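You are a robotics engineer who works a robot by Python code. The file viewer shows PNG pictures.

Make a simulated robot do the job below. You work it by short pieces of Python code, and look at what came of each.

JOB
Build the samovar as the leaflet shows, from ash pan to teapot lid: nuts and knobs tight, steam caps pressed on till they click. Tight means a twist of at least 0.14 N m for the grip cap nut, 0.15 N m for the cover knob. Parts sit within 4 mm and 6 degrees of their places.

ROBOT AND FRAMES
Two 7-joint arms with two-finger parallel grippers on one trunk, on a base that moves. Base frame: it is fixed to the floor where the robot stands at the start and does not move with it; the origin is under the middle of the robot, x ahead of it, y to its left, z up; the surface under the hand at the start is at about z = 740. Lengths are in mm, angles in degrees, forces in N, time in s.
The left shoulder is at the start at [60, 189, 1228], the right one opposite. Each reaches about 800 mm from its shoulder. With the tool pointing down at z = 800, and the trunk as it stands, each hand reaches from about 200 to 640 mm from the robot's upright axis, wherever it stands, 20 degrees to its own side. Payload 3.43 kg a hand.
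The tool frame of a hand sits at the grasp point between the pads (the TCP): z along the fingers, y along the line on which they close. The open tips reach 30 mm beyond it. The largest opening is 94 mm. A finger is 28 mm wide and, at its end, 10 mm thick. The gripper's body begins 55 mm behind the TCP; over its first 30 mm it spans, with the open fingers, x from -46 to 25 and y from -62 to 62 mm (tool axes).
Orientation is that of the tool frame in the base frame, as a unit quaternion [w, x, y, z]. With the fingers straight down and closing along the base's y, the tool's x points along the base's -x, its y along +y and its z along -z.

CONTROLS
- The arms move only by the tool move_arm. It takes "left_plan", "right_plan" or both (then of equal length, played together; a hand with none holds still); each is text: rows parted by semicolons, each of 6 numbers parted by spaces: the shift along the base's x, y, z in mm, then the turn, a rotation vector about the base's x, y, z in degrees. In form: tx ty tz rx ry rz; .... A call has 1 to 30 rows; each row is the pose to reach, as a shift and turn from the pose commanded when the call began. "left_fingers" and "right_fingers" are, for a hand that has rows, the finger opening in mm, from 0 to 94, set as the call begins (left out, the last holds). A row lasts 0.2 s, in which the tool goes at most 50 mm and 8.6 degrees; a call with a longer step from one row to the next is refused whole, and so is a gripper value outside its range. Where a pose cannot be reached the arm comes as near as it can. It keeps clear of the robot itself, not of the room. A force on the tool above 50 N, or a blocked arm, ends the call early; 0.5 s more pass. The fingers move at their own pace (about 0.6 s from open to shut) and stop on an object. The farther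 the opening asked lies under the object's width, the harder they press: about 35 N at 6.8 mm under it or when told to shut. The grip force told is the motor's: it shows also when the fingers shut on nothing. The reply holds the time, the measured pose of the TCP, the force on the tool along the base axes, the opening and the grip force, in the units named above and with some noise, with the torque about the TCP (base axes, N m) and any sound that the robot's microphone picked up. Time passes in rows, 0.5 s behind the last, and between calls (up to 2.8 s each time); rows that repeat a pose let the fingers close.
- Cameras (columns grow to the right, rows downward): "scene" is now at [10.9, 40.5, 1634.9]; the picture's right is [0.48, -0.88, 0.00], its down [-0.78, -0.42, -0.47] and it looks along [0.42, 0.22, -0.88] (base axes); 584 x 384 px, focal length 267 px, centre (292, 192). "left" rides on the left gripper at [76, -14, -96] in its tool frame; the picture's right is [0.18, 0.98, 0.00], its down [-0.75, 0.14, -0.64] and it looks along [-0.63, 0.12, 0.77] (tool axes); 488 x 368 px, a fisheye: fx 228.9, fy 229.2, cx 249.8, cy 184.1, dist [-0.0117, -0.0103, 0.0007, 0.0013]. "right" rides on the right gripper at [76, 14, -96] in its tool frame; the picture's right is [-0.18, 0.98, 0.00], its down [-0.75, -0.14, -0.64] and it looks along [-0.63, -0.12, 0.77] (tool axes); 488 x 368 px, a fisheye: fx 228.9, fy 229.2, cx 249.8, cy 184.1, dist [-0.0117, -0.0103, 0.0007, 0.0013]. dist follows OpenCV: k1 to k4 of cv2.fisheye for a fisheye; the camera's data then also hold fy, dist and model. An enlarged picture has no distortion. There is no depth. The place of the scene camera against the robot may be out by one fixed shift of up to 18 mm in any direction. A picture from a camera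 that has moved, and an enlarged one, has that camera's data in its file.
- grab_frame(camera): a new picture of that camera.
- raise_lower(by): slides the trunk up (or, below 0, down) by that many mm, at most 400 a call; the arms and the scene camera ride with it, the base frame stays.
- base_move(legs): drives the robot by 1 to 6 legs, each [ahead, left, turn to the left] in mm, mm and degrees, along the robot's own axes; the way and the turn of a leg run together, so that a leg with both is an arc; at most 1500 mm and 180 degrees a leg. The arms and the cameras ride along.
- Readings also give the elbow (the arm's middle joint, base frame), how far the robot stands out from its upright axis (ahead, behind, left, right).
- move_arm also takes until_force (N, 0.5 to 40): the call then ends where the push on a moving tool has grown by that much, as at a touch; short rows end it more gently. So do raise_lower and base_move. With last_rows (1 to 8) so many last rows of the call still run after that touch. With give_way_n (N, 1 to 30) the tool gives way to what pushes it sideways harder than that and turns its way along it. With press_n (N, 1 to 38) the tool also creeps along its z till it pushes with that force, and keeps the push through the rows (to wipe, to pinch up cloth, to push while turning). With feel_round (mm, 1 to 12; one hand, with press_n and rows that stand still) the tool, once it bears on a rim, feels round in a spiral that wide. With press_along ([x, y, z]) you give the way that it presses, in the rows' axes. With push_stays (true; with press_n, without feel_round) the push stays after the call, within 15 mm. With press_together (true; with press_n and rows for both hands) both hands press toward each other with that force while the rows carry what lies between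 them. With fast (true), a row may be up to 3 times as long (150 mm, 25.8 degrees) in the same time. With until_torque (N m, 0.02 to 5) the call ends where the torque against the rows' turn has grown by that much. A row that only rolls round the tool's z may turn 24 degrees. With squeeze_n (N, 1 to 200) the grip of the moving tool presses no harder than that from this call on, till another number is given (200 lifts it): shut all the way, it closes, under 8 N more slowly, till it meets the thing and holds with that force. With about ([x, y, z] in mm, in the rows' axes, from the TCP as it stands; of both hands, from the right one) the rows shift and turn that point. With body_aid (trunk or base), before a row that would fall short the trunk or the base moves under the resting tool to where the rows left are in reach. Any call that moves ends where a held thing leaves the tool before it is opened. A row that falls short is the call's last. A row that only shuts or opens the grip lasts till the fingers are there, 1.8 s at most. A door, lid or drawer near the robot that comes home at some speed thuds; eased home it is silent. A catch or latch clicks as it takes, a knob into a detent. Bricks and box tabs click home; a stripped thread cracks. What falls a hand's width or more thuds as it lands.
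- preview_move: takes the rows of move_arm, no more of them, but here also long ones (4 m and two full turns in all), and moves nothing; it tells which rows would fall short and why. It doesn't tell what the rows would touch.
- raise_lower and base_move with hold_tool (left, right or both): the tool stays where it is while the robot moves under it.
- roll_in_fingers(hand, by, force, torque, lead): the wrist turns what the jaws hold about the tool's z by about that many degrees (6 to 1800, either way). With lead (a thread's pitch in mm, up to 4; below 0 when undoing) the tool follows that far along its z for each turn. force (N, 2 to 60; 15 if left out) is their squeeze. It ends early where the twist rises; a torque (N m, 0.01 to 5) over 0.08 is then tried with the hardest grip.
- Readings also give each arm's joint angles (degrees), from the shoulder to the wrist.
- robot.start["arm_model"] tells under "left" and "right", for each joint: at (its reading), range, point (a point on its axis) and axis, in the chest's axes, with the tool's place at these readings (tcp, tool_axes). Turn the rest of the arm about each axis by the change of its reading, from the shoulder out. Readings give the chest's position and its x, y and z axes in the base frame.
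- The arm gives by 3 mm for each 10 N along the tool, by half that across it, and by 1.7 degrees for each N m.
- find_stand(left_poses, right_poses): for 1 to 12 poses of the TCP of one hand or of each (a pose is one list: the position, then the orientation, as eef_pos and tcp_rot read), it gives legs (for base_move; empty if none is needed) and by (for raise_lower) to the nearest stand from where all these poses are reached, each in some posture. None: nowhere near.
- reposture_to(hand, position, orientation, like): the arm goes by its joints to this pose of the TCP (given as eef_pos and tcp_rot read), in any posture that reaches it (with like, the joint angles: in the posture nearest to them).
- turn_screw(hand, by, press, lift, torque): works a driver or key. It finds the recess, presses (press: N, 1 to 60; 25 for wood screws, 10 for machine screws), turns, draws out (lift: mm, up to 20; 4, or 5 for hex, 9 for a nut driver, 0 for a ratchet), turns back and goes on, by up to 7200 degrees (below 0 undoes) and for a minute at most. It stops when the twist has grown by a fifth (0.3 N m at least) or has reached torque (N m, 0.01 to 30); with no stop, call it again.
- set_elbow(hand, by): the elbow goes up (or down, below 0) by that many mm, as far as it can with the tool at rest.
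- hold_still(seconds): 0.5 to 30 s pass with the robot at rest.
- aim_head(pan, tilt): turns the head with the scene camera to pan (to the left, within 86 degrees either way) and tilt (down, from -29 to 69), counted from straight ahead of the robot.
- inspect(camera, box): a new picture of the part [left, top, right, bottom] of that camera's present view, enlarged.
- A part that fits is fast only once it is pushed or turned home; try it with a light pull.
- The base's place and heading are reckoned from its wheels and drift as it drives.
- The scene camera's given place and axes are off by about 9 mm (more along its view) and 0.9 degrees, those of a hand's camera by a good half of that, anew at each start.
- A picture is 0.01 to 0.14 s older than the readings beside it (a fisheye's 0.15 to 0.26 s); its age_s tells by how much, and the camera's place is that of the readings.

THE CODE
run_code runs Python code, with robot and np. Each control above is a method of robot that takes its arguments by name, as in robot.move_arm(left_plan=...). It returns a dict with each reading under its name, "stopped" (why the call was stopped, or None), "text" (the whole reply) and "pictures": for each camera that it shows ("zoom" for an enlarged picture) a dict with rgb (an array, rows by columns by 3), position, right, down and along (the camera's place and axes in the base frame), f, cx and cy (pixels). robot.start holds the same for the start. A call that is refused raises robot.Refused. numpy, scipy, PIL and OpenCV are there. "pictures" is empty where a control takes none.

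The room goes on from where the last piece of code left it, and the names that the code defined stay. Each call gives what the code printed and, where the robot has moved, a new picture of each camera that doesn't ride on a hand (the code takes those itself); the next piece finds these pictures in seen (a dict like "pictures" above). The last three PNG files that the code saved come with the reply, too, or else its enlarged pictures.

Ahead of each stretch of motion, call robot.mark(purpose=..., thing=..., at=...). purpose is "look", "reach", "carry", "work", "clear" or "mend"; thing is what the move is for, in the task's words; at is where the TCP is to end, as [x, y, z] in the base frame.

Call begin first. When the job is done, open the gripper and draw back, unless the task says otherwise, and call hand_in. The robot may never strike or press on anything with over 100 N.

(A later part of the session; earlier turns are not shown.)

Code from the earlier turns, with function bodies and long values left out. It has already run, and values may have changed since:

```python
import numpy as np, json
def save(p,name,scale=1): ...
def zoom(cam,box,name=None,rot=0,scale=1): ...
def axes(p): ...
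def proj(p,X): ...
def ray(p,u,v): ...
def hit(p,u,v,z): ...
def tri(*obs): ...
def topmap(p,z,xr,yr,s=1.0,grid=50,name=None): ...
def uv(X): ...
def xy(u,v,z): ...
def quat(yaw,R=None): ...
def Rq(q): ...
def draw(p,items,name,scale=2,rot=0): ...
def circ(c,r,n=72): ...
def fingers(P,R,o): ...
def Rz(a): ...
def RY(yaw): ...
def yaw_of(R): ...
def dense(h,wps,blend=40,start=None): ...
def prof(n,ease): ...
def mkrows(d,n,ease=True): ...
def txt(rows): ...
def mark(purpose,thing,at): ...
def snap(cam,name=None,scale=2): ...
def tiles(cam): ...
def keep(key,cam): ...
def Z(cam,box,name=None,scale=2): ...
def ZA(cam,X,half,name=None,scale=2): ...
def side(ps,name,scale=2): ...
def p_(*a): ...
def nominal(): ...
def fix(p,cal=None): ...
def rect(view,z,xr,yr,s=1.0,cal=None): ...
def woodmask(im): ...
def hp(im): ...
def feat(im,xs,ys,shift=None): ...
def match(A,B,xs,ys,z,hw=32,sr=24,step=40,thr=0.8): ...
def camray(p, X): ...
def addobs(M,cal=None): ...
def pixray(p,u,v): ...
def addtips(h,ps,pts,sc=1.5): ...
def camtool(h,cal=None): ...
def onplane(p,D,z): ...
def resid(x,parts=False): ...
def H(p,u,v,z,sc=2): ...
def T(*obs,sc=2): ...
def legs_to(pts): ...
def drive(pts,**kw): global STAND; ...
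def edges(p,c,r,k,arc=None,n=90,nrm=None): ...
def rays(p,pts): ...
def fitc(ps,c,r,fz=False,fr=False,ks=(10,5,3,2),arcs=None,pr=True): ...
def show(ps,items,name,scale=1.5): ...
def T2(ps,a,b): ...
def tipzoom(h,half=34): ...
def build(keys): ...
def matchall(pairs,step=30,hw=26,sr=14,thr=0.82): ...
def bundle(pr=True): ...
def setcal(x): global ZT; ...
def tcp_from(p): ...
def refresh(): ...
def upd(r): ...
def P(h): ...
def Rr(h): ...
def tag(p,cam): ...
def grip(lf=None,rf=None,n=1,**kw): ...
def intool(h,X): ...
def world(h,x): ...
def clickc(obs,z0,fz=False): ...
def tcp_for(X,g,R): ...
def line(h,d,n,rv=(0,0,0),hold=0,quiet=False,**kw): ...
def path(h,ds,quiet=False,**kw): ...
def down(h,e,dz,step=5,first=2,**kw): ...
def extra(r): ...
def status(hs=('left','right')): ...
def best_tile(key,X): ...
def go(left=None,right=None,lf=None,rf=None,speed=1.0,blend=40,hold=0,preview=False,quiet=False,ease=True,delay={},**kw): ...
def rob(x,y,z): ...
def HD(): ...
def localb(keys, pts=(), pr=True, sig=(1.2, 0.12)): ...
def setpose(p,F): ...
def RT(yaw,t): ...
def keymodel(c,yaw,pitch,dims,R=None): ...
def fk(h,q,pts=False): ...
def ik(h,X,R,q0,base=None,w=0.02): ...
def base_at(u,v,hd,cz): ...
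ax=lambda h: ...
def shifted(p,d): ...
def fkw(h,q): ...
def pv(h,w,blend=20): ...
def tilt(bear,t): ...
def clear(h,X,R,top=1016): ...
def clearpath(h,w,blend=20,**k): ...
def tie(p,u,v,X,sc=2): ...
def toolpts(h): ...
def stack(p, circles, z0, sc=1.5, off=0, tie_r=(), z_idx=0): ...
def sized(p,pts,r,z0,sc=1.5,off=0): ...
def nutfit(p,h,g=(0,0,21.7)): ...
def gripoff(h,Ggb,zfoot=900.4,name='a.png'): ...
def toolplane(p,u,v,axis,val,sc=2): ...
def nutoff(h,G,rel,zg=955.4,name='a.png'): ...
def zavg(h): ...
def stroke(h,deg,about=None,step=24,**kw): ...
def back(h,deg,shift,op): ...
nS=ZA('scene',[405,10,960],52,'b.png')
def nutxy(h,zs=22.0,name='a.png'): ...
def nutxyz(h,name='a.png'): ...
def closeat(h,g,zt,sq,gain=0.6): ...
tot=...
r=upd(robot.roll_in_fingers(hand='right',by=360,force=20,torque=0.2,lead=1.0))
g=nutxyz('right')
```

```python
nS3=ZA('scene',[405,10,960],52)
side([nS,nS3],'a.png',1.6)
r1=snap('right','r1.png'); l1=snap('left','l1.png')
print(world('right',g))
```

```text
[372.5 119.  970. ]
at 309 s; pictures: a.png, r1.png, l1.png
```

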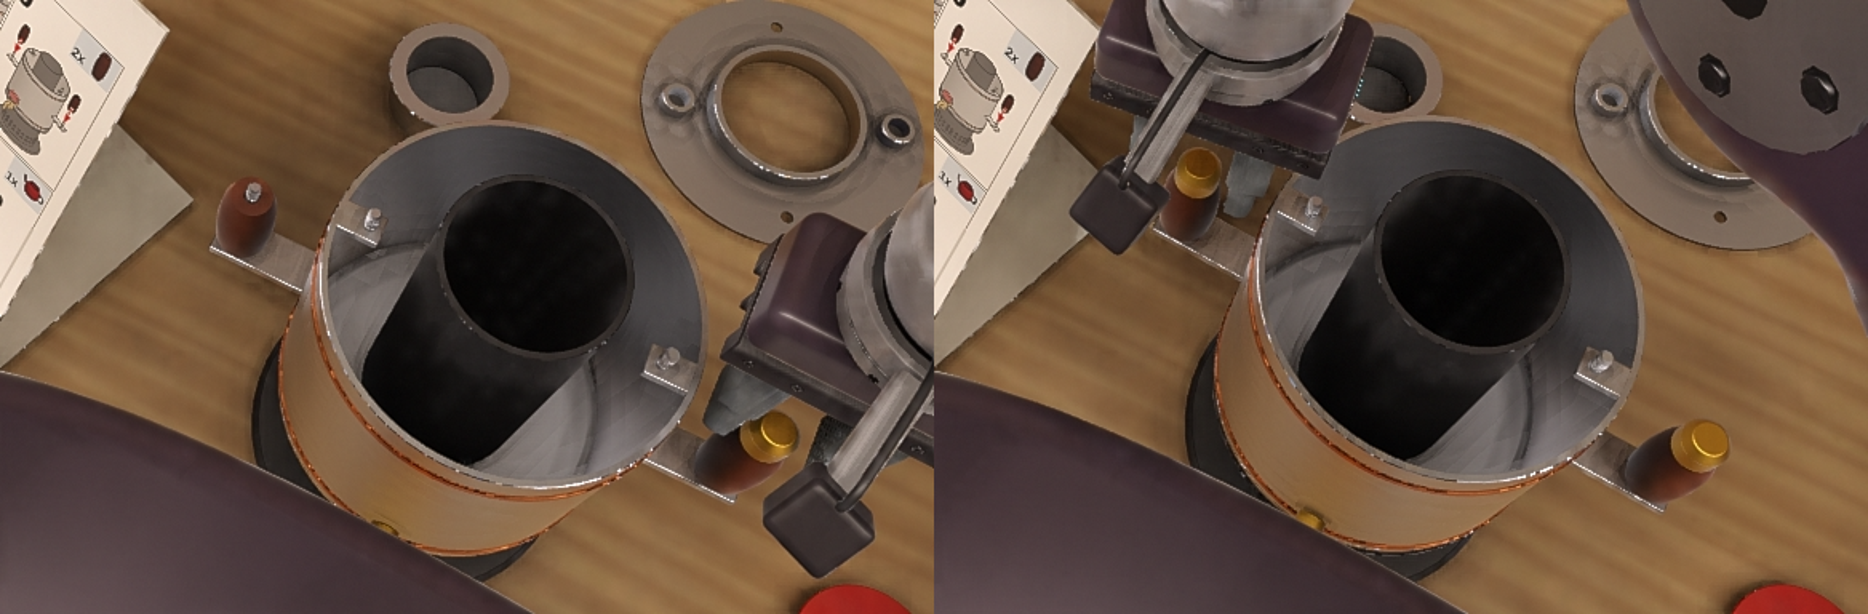

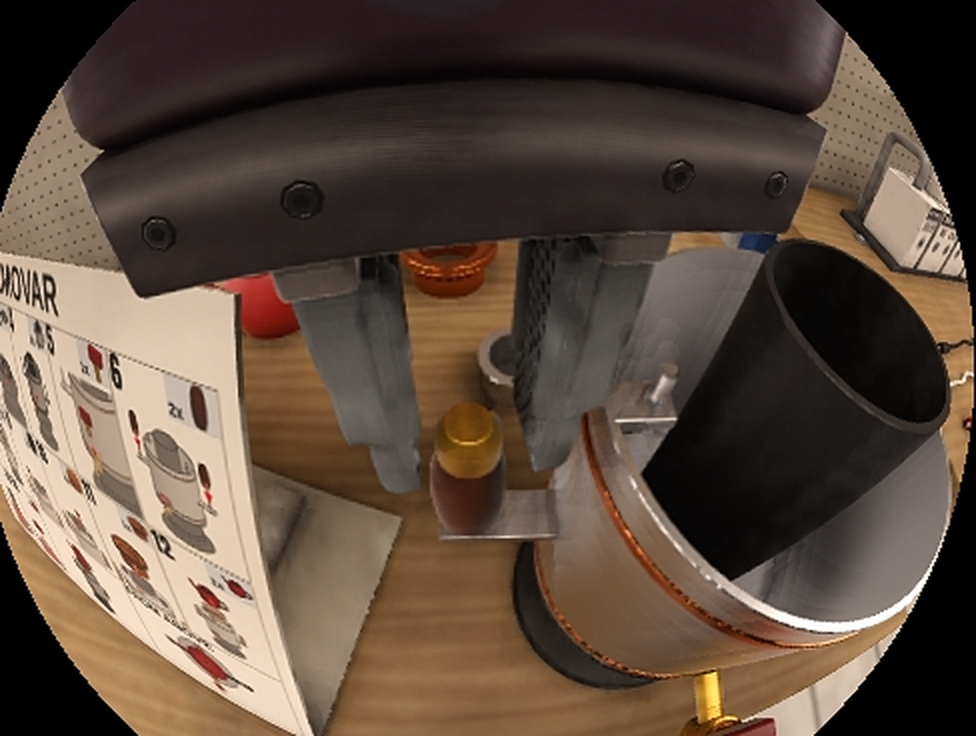

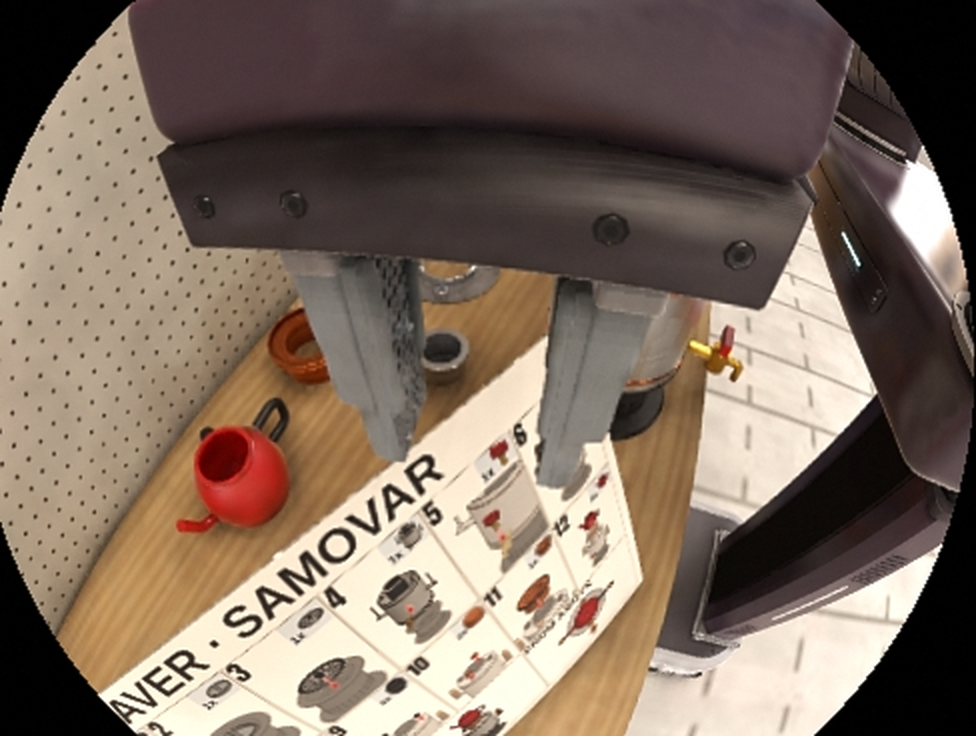

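```python
for q in (nS,nS3):
    c1,r1_=fitc([q],[407,10,1015],39,fz=True,ks=(8,4,2)); c2,r2_=fitc([q],[407,10,980],79.7,fz=True,ks=(8,4,2),arcs=[(-80,100)])
a=[H(nS,372,217,994.5,1.6),H(nS,669,354,994.5,1.6)]; b=[H(nS3,1315-934,206,994.5,1.6),H(nS3,1603-934,357,994.5,1.6)]
for k in (a,b): d=k[0]-k[1]; print(k,(k[0]+k[1])/2,np.linalg.norm(d),np.degrees(np.arctan2(d[1],d[0])))
zp=ZA('right',[407,10,800],70); zq=ZA('left',[407,10,800],40)
side([zp,zq],'a.png',2)
```

```text
circle [406.3, 9.14, 1015.0] r 35.69 n 90 inl 0.97 med 0.04
circle [404.36, 9.81, 980.0] r 78.40 n 88 inl 0.61 med 0.22
circle [408.87, 9.78, 1015.0] r 35.69 n 90 inl 0.93 med 0.02
circle [408.62, 9.8, 980.0] r 76.79 n 88 inl 0.90 med 0.03
[array([380. ,  68.4, 994.5]), array([428.1, -48.8, 994.5])] [404.1   9.8 994.5] 126.67206032337275 112.29840104389947
[array([386.4,  69.4, 994.5]), array([427.2, -49.6, 994.5])] [406.8   9.9 994.5] 125.74371136399749 108.91162132998936
at 309 s; pictures: a.png
```

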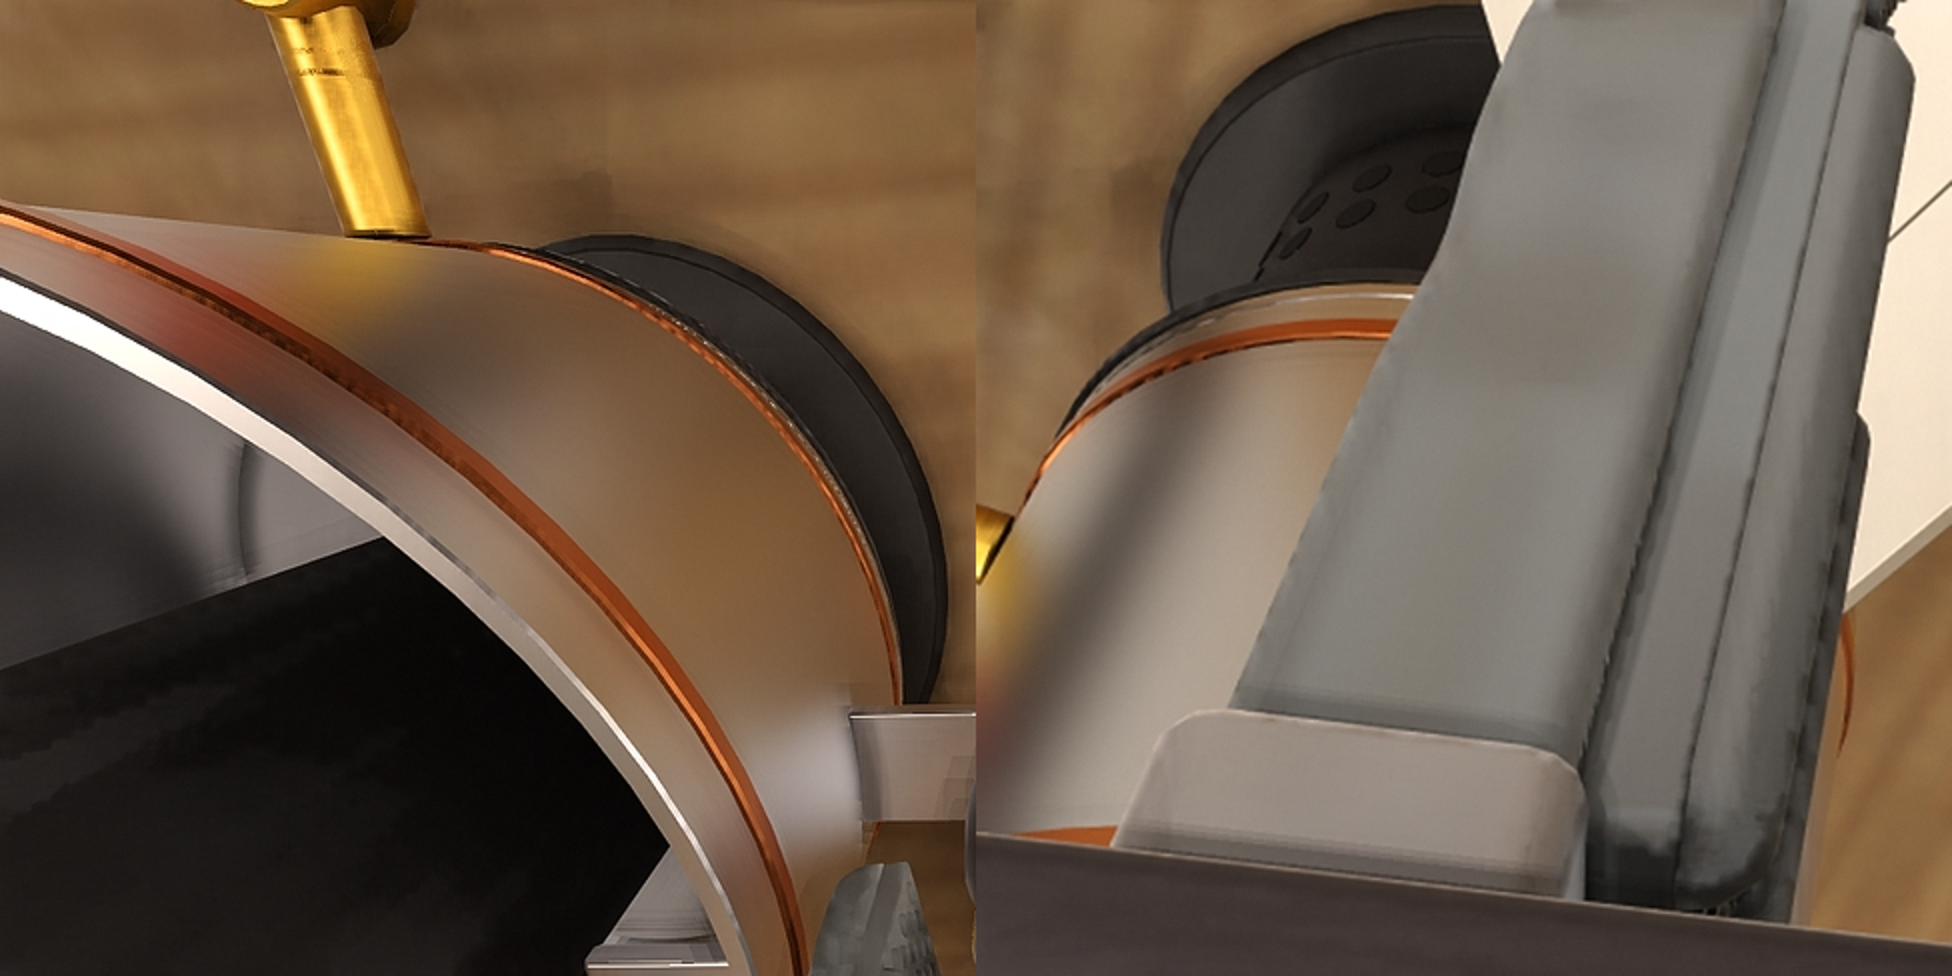

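```python
h1=H(nS,777,26,745,1.6); h2=H(nS,787,217,745,1.6); v1=H(nS,677,97,757,1.6); v2=H(nS,897,128,757,1.6)
for k in ((h1,h2),(v1,v2)): d=k[0]-k[1]; print(k,(k[0]+k[1])/2,np.linalg.norm(d),np.degrees(np.arctan2(d[1],d[0])))
cov=(h1+h2)/2
a1=ZA('left',cov,45); a2=ZA('scene',cov,30)
side([a1],'a.png',2); side([a2],'b.png',2)
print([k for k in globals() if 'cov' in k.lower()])
```

```text
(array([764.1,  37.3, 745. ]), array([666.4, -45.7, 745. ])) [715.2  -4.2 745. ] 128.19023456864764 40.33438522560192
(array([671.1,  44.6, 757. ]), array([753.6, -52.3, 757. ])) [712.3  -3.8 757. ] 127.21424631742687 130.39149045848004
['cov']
at 309 s; pictures: a.png, b.png
```

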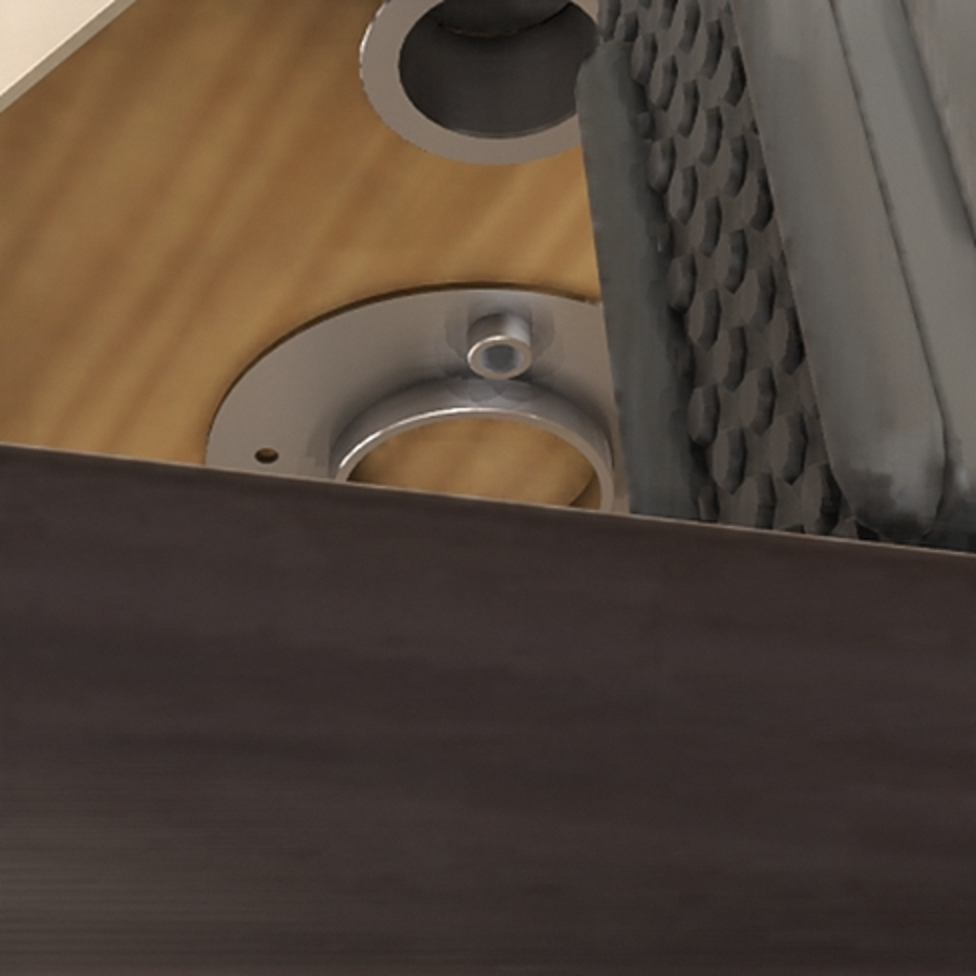

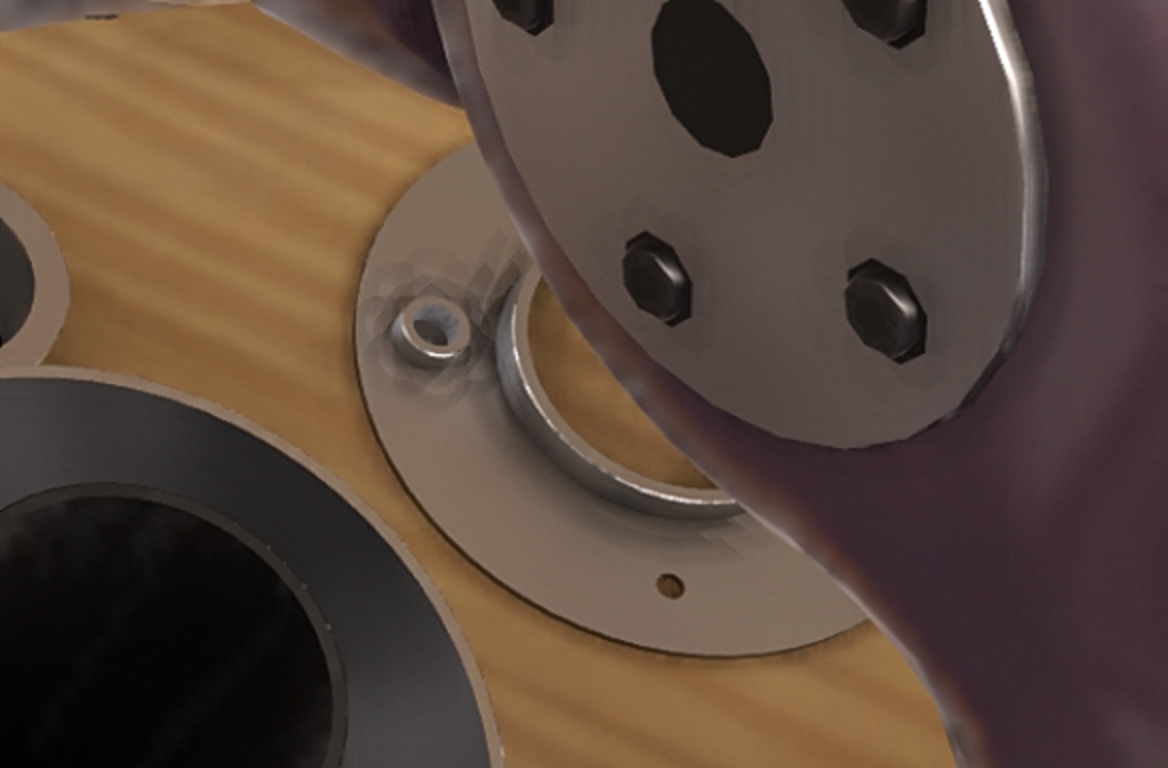

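```python
PED=np.array([408.5,10,829.])
cov=np.array([716,-4,744.])
w=[P('right')+[0,0,45],(np.array([480,115,1045]),15),(np.array([690,10,900]),-5),(np.array([*cov[:2],820]),-9.7)]
print(clearpath('right',w,30)); t=go(right=w,blend=30,preview=True)
if 'every row' in t:
    mark('reach','cover',[716,-4,777])
    go(right=w,blend=30)
    r1=snap('right','r1.png'); pc=ZA('right',cov,125,'a.png')
```

```text
[ 0. 28.  0.]
12 every row is in reach
right [718.1  -3.8 820.2] eef [716.7  -3.  820.9] uv [ 664.4 -272.5  820.2] yaw -9.6 z [-0.002, -0.002, -1.0] F [-0.1, 0.3, -0.3] T [-0.02, -0.03, 0.01] open 30.2 g 0.0 j [-5, 78, 15, 44, 0, 43, 36] elz 1201.9
t 312.5 base [124.2, -82.5, 21.6] chest z 1216.1
at 313 s; pictures: scene, r1.png, a.png
```

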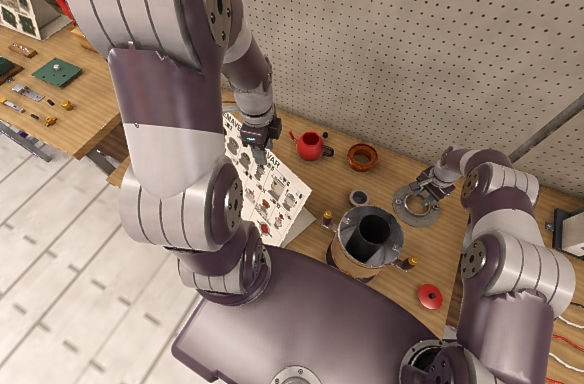

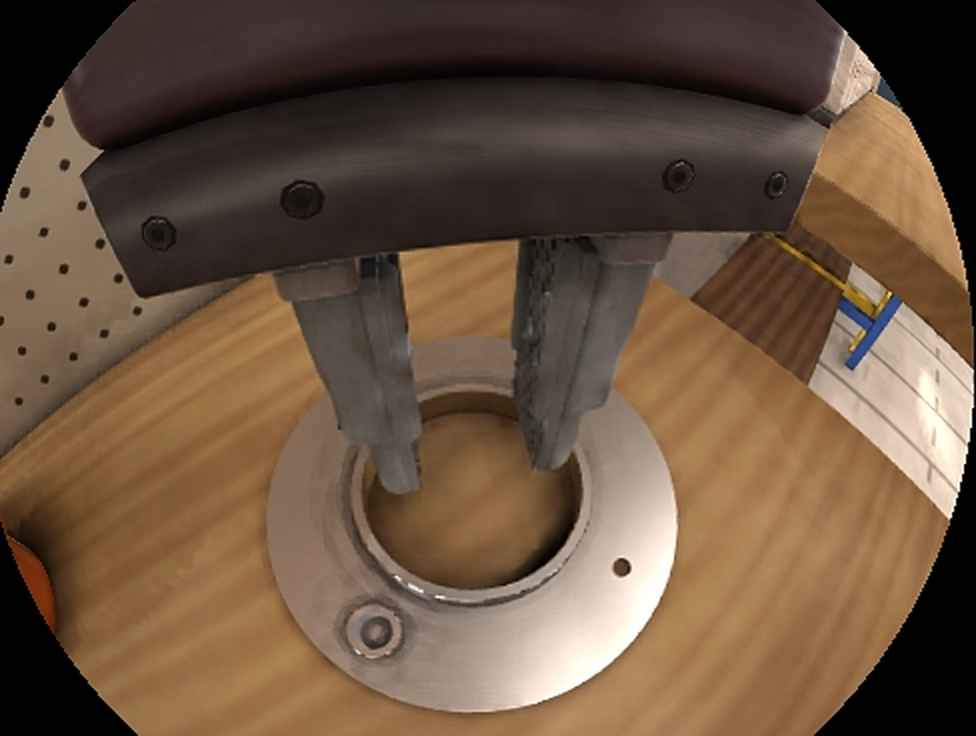

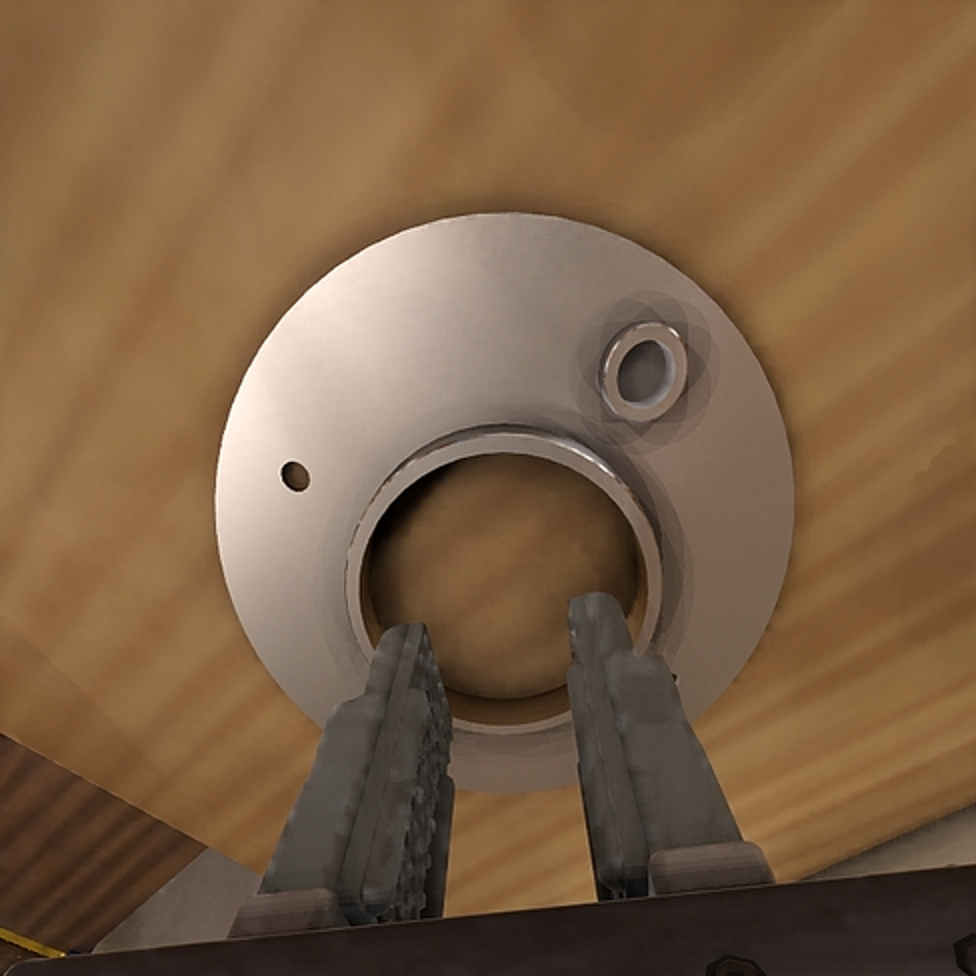

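```python
pc=ZA('right',cov,78,'a.png')
co,ro=fitc([pc],[716,-4,744],81,fz=True,ks=(30,14,6,3,2))
print(intool('right',co))
```

```text
circle [718.09, -8.19, 744.0] r 79.96 n 12 inl 1.00 med 0.16
[-0.9 -4.2 76.3]
at 313 s; pictures: a.png
```

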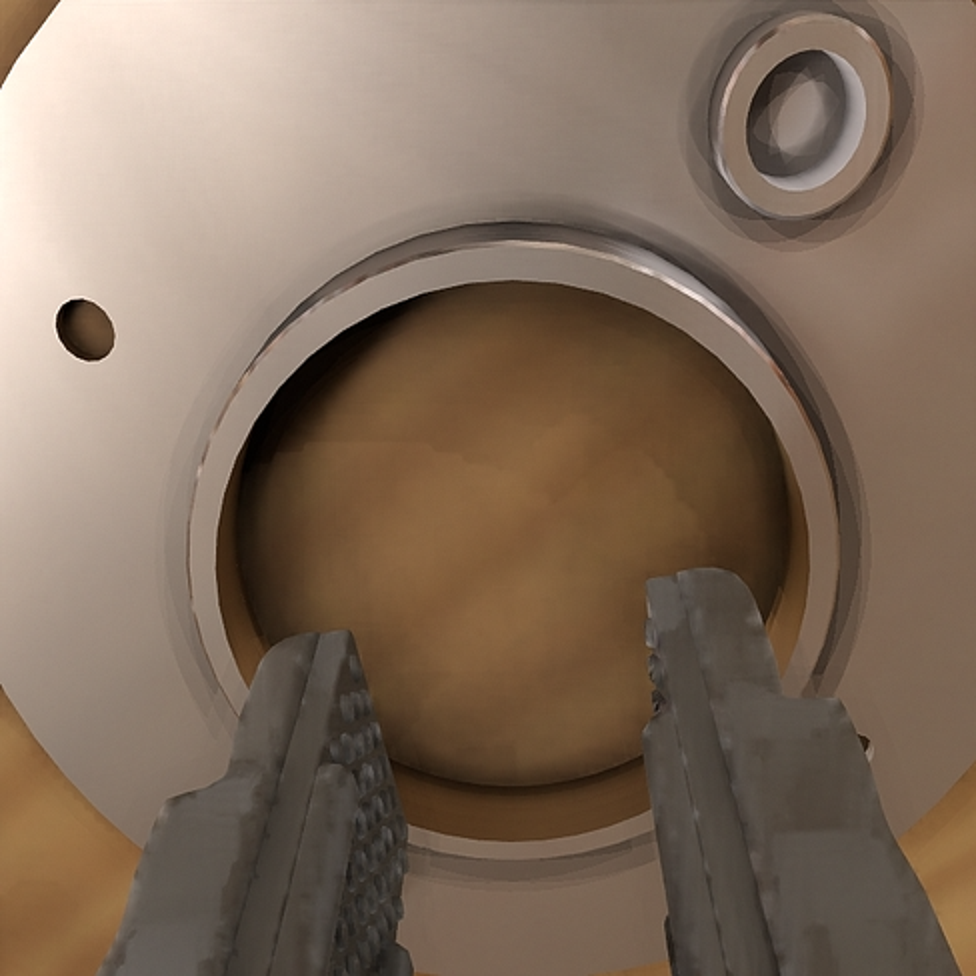

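```python
inner_top=[(500,281),(400,299),(300,358),(235,468),(216,560),(235,660),(520,841),(620,829),(600,292),(700,343),(780,443),(808,560),(795,650)]
inner_bot=[(520,787),(430,773),(610,773),(237,530),(250,605),(790,520),(781,590)]
outer_top=[(520,859),(420,848),(640,842),(190,560),(205,660),(839,560),(825,670),(500,238),(350,278),(700,295)]
x=stack(pc,[inner_bot,inner_top,outer_top[:7]],741,sc=2,tie_r=[(0,1)])
pc2=ZA('right',cov,125)
co,ro=fitc([pc2],[718,-8,744],80,fz=True,ks=(8,4,2))
ci,ri=fitc([pc],[x[0],x[1],x[4]],x[5],fz=True,ks=(4,2))
cot,rot_=fitc([pc],[x[0],x[1],x[4]],ri+4,fz=True,ks=(3,2))
hA,rh=fitc([pc],H(pc,86,330,744),3.7,fz=True,ks=(4,2))
vA,rv=fitc([pc],H(pc,806,120,756),6.5,fz=True,ks=(4,2)); vB,rv2=fitc([pc],vA,10,fz=True,ks=(4,2))
for k in (hA,vA): d=k-co; print(np.hypot(*d[:2]),np.degrees(np.arctan2(d[1],d[0])))
show([pc],[circ(ci,ri),circ(cot,rot_),circ(hA,rh,24),circ(vA,rv,24),circ(vB,rv2,24),circ([*ci[:2],744],rot_)],'a.png',2)
```

```text
stack [720.05, -5.15, 741.0, 40.47, 756.85, 40.47, 756.7, 44.48] err 1.08
circle [719.81, -5.33, 744.0] r 82.68 n 80 inl 0.95 med 0.03
circle [719.9, -5.27, 756.85] r 40.31 n 79 inl 0.95 med 0.05
circle [719.76, -5.06, 756.85] r 43.98 n 81 inl 0.95 med 0.12
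circle [671.24, -46.59, 744.0] r 3.71 n 90 inl 1.00 med 0.01
circle [678.23, 43.04, 756.0] r 6.37 n 87 inl 1.00 med 0.02
circle [678.1, 42.9, 756.0] r 9.32 n 71 inl 0.99 med 0.04
63.7245615733667 -139.65209729073044
63.78544615255639 130.6841622604381
at 313 s; pictures: a.png
```

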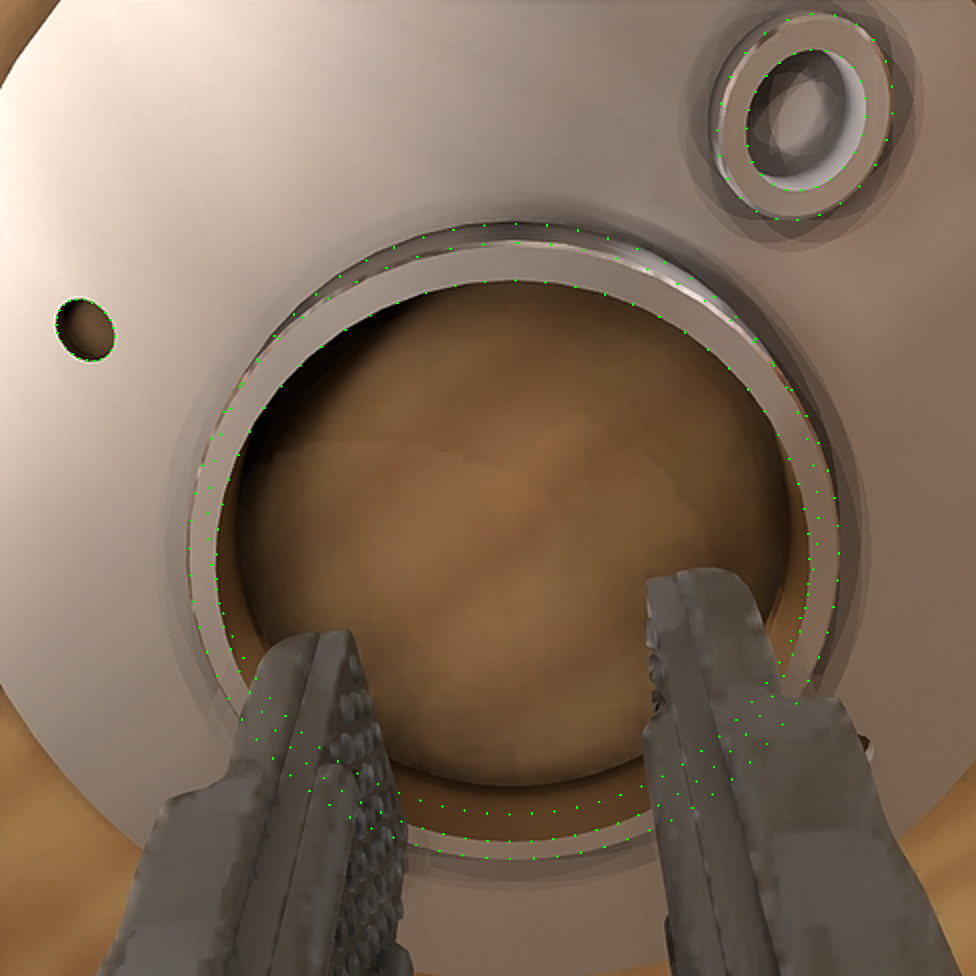

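```python
cov=np.array([719.9,-5.3,741.])
e=cov-P('right'); print(e)
rows=[[e[0]*0.4,e[1]*0.4,-2],[e[0]*0.8,e[1]*0.8,-6]]+[[e[0]*0.8,e[1]*0.8,-z] for z in (11,16,21,26,31,36,40,43.5)]
print(robot.preview_move(right_plan=txt([np.r_[d,0,0,0] for d in rows]))['text'])
mark('reach','cover',[719.9,-5.3,776.5])
r=path('right',rows,right_fingers=94,until_force=4)
pc=ZA('right',cov+[0,0,10],100,'a.png')
ci,ri=fitc([pc],[719.9,-5.3,756.85],40.3,fz=True,ks=(16,8,4,2)); print(intool('right',ci))
```

```text
[  1.8  -1.5 -79.2]
every row is in reach
right [718.7  -3.7 775.3] eef [717.3  -4.6 774. ] uv [ 665.  -272.6  775.3] yaw -9.5 z [0.002, 0.003, -1.0] F [1.1, 0.2, -0.6] T [-0.02, 0.03, 0.0] open 94.0 g 0.1 j [-5, 89, 12, 36, 0, 43, 36] elz 1153.9
t 314.9 base [124.2, -82.5, 21.6] chest z 1216.1
circle [719.13, -3.99, 756.85] r 39.65 n 90 inl 1.00 med 0.01
[-0.4 -0.3 18.5]
at 315 s; pictures: scene, a.png
```

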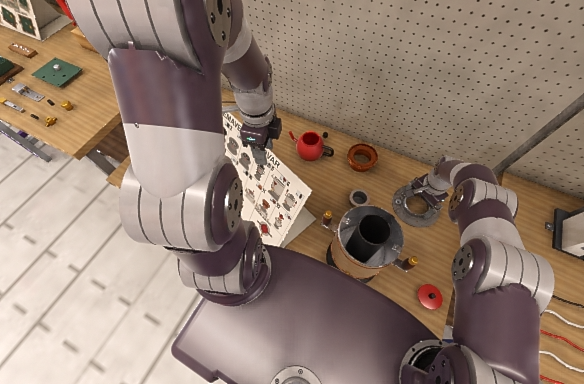

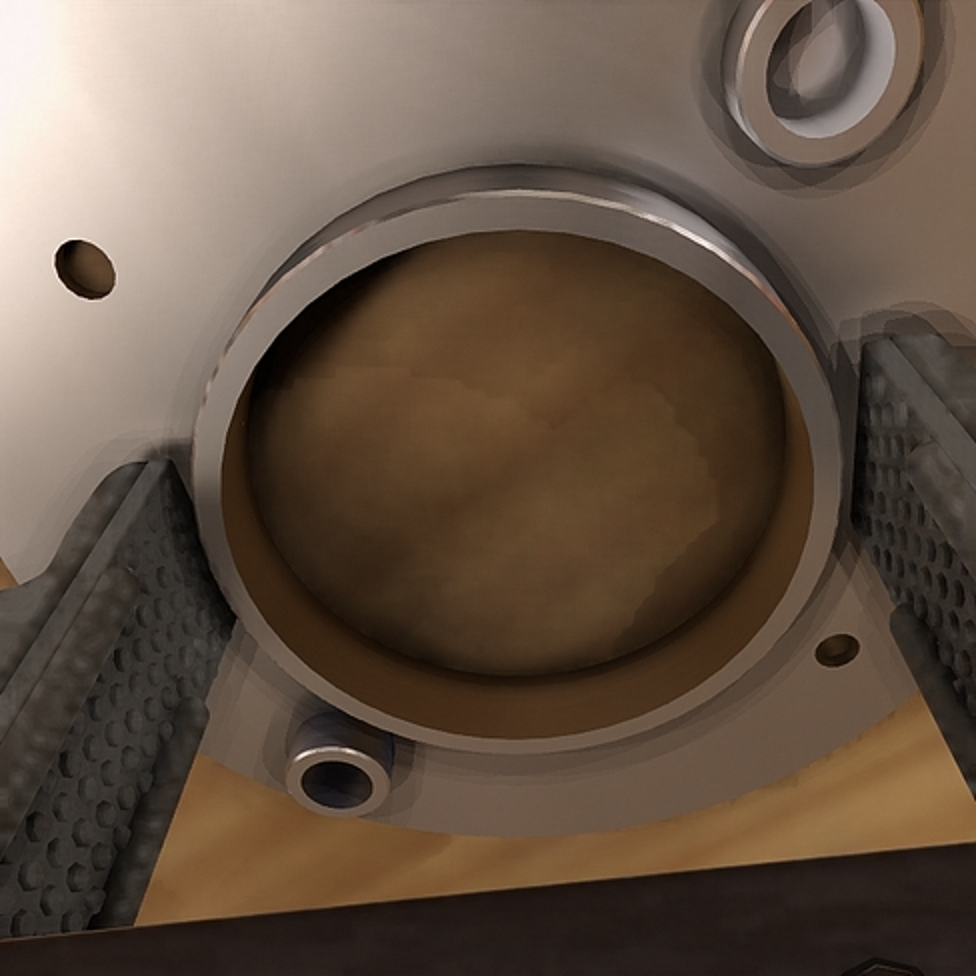

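```python
grip(rf=0,squeeze_n=25)
pc=ZA('right',cov+[0,0,10],100)
zc=756.85
ci,ri=fitc([pc],world('right',[-0.4,0,18.5]),39.7,fz=True,ks=(8,4,2))
h1,_=fitc([pc],H(pc,86,268,ci[2]-12.9),3.7,fz=True,ks=(8,4,2)); h2,_=fitc([pc],H(pc,838,650,ci[2]-12.9),3.7,fz=True,ks=(8,4,2))
d=h2-h1; print(intool('right',ci),intool('right',h1),intool('right',h2),np.linalg.norm(d),np.degrees(np.arctan2(d[1],d[0])),yaw_of(Rr('right')))
show([pc],[circ(ci,ri),circ(h1,3.7,24),circ(h2,3.7,24)],'a.png',2)
nS4=ZA('scene',[408,10,985],40,'b.png')
```

```text
right [717.5  -6.5 776.3] eef [716.9  -6.1 775.9] uv [ 662.8 -274.8  776.3] yaw -9.6 z [0.002, 0.001, -1.0] F [-0.1, 0.5, 0.2] T [-0.08, 0.0, -0.02] open 87.1 g 23.3 j [-5, 89, 12, 36, 0, 43, 36] elz 1153.9
t 315.7 base [124.2, -82.5, 21.6] chest z 1216.1
circle [718.65, -6.54, 757.8] r 40.02 n 90 inl 1.00 med 0.01
circle [670.54, -46.5, 744.9] r 2.77 n 80 inl 0.96 med 0.11
circle [765.79, 37.76, 744.9] r 4.67 n 63 inl 0.83 med 0.13
[-1.1  0.1 18.5] [ 39.7 -47.3  31.3] [-40.2  51.6  31.5] 127.17203935011779 41.49608858739002 -9.569434557425302
at 316 s; pictures: scene, a.png, b.png
```

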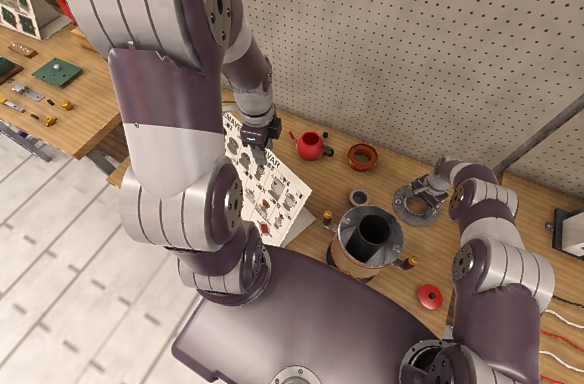

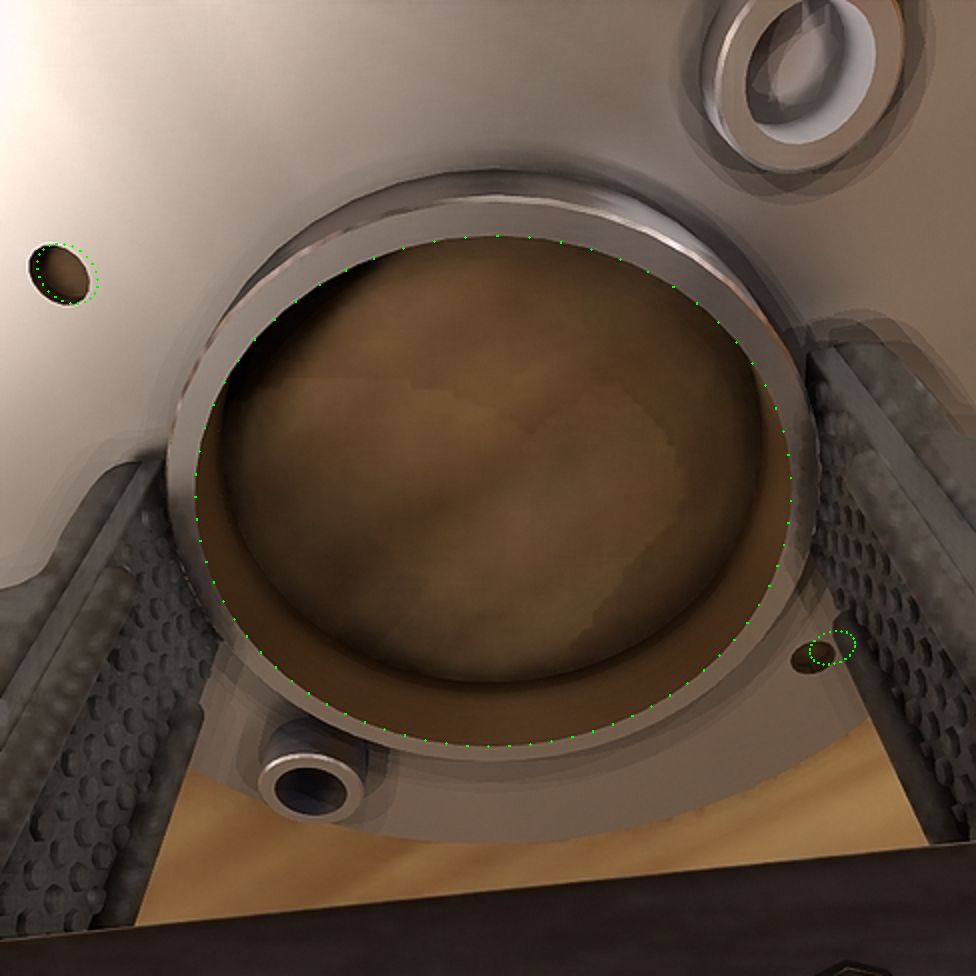

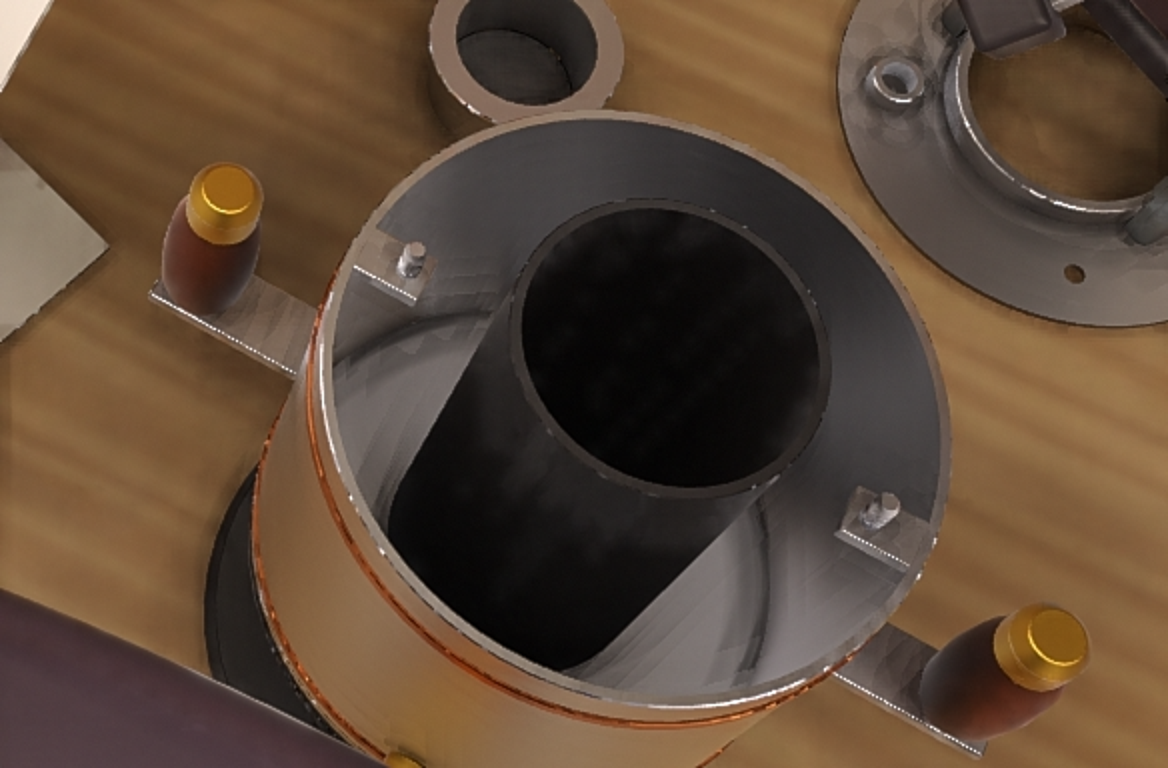

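```python
h1,_=fitc([pc],H(pc,60,274,ci[2]-12.9),3.7,fz=True,ks=(3,2)); h2,_=fitc([pc],H(pc,813,657,ci[2]-12.9),3.7,fz=True,ks=(3,2))
d=h2-h1; yh=np.degrees(np.arctan2(d[1],d[0])); print(intool('right',ci),intool('right',h1),intool('right',h2),intool('right',(h1+h2)/2),np.linalg.norm(d),yh,yaw_of(Rr('right')))
G_cov=intool('right',ci-[0,0,15.9]); Gh1=intool('right',h1); Gh2=intool('right',h2); R_pick=Rr('right')
cL=H(nS4,415,250,994.5); cR=H(nS4,888,501,994.5); nL=H(nS4,228,187,971); nR=H(nS4,1057,637,971)
for k in ((cL,cR),(nL,nR)): d=k[0]-k[1]; print(k,(k[0]+k[1])/2,np.linalg.norm(d),np.degrees(np.arctan2(d[1],d[0])))
ch,rc=fitc([nS4],[408.8,10,1015],35.7,fz=True,ks=(5,2)); ch2,rc2=fitc([nS4],ch,38.5,fz=True,ks=(2,2)); rim,rr=fitc([nS4],[408.6,10,980],76.8,fz=True,ks=(4,2))
```

```text
circle [670.31, -47.56, 744.9] r 3.69 n 90 inl 1.00 med 0.01
circle [766.87, 34.43, 744.9] r 3.66 n 90 inl 1.00 med 0.02
[-1.1  0.1 18.5] [ 39.7 -48.4  31.3] [-41.8  48.5  31.5] [-1.   0.1 31.4] 126.67274019779789 40.334297591054685 -9.569434557425302
(array([388.1,  70.6, 994.5]), array([428.6, -50.2, 994.5])) [408.4  10.2 994.5] 127.44300559881043 108.54813764152486
(array([372.7, 120.1, 971. ]), array([444.9, -99.9, 971. ])) [408.8  10.1 971. ] 231.54832644879335 108.15005685302789
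circle [408.88, 9.71, 1015.0] r 35.73 n 90 inl 0.99 med 0.01
circle [408.89, 9.8, 1015.0] r 38.79 n 90 inl 0.73 med 0.22
circle [408.88, 9.74, 980.0] r 76.63 n 89 inl 0.97 med 0.11
at 316 s; pictures: none, as the robot has not moved
```

```python
AX=np.array([408.8,9.9,0.])
def levelfix(R):  # the cover lay flat on the table when picked, so only a turn about the upright is applied
    return R
R1=Rz(68.0)*R_pick; X1=tcp_for(AX+[0,0,1035],G_cov,R1)
w=[P('right')+[-5,0,60],(np.array([650,0,1030]),Rz(30)*R_pick),(np.array([560,6,1088]),Rz(48)*R_pick),(X1+[25,0,14],Rz(65)*R_pick),(X1,R1)]
X,Q,*_=dense('right',w,30)
print([(int(np.hypot(*(X[i]-AX)[:2])),int(X[i][2]-34.4)) for i in range(0,600,30)])
t=go(right=w,blend=30,speed=0.8,preview=True)
if 'every row' in t:
    mark('carry','cover',tcp_for(AX+[0,0,980],G_cov,R1))
    go(right=w,blend=30,speed=0.8)
    r1=snap('right','r1.png'); pc=ZA('right',world('right',[0,0,30]),100,'a.png'); nS5=ZA('scene',[408,10,1000],45,'b.png')
```

```text
[(309, 741), (306, 768), (303, 794), (298, 819), (290, 844), (282, 870), (273, 895), (265, 920), (257, 945), (249, 970), (237, 992), (219, 1009), (197, 1024), (175, 1038), (151, 1048), (126, 1052), (100, 1051), (74, 1050), (47, 1049), (22, 1044)]
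15 every row is in reach
right [ 409.5    7.9 1068.6] eef [ 407.9    8.2 1066.2] uv [ 382.6 -146.  1068.6] yaw 58.4 z [-0.002, 0.002, -1.0] F [0.0, 0.2, -2.4] T [0.0, 0.0, -0.02] open 87.1 g 23.4 j [-35, 0, 35, 114, 0, 32, -2] elz 1485.8
t 319.1 base [124.2, -82.5, 21.6] chest z 1215.5
at 319 s; pictures: scene, r1.png, a.png, b.png
```

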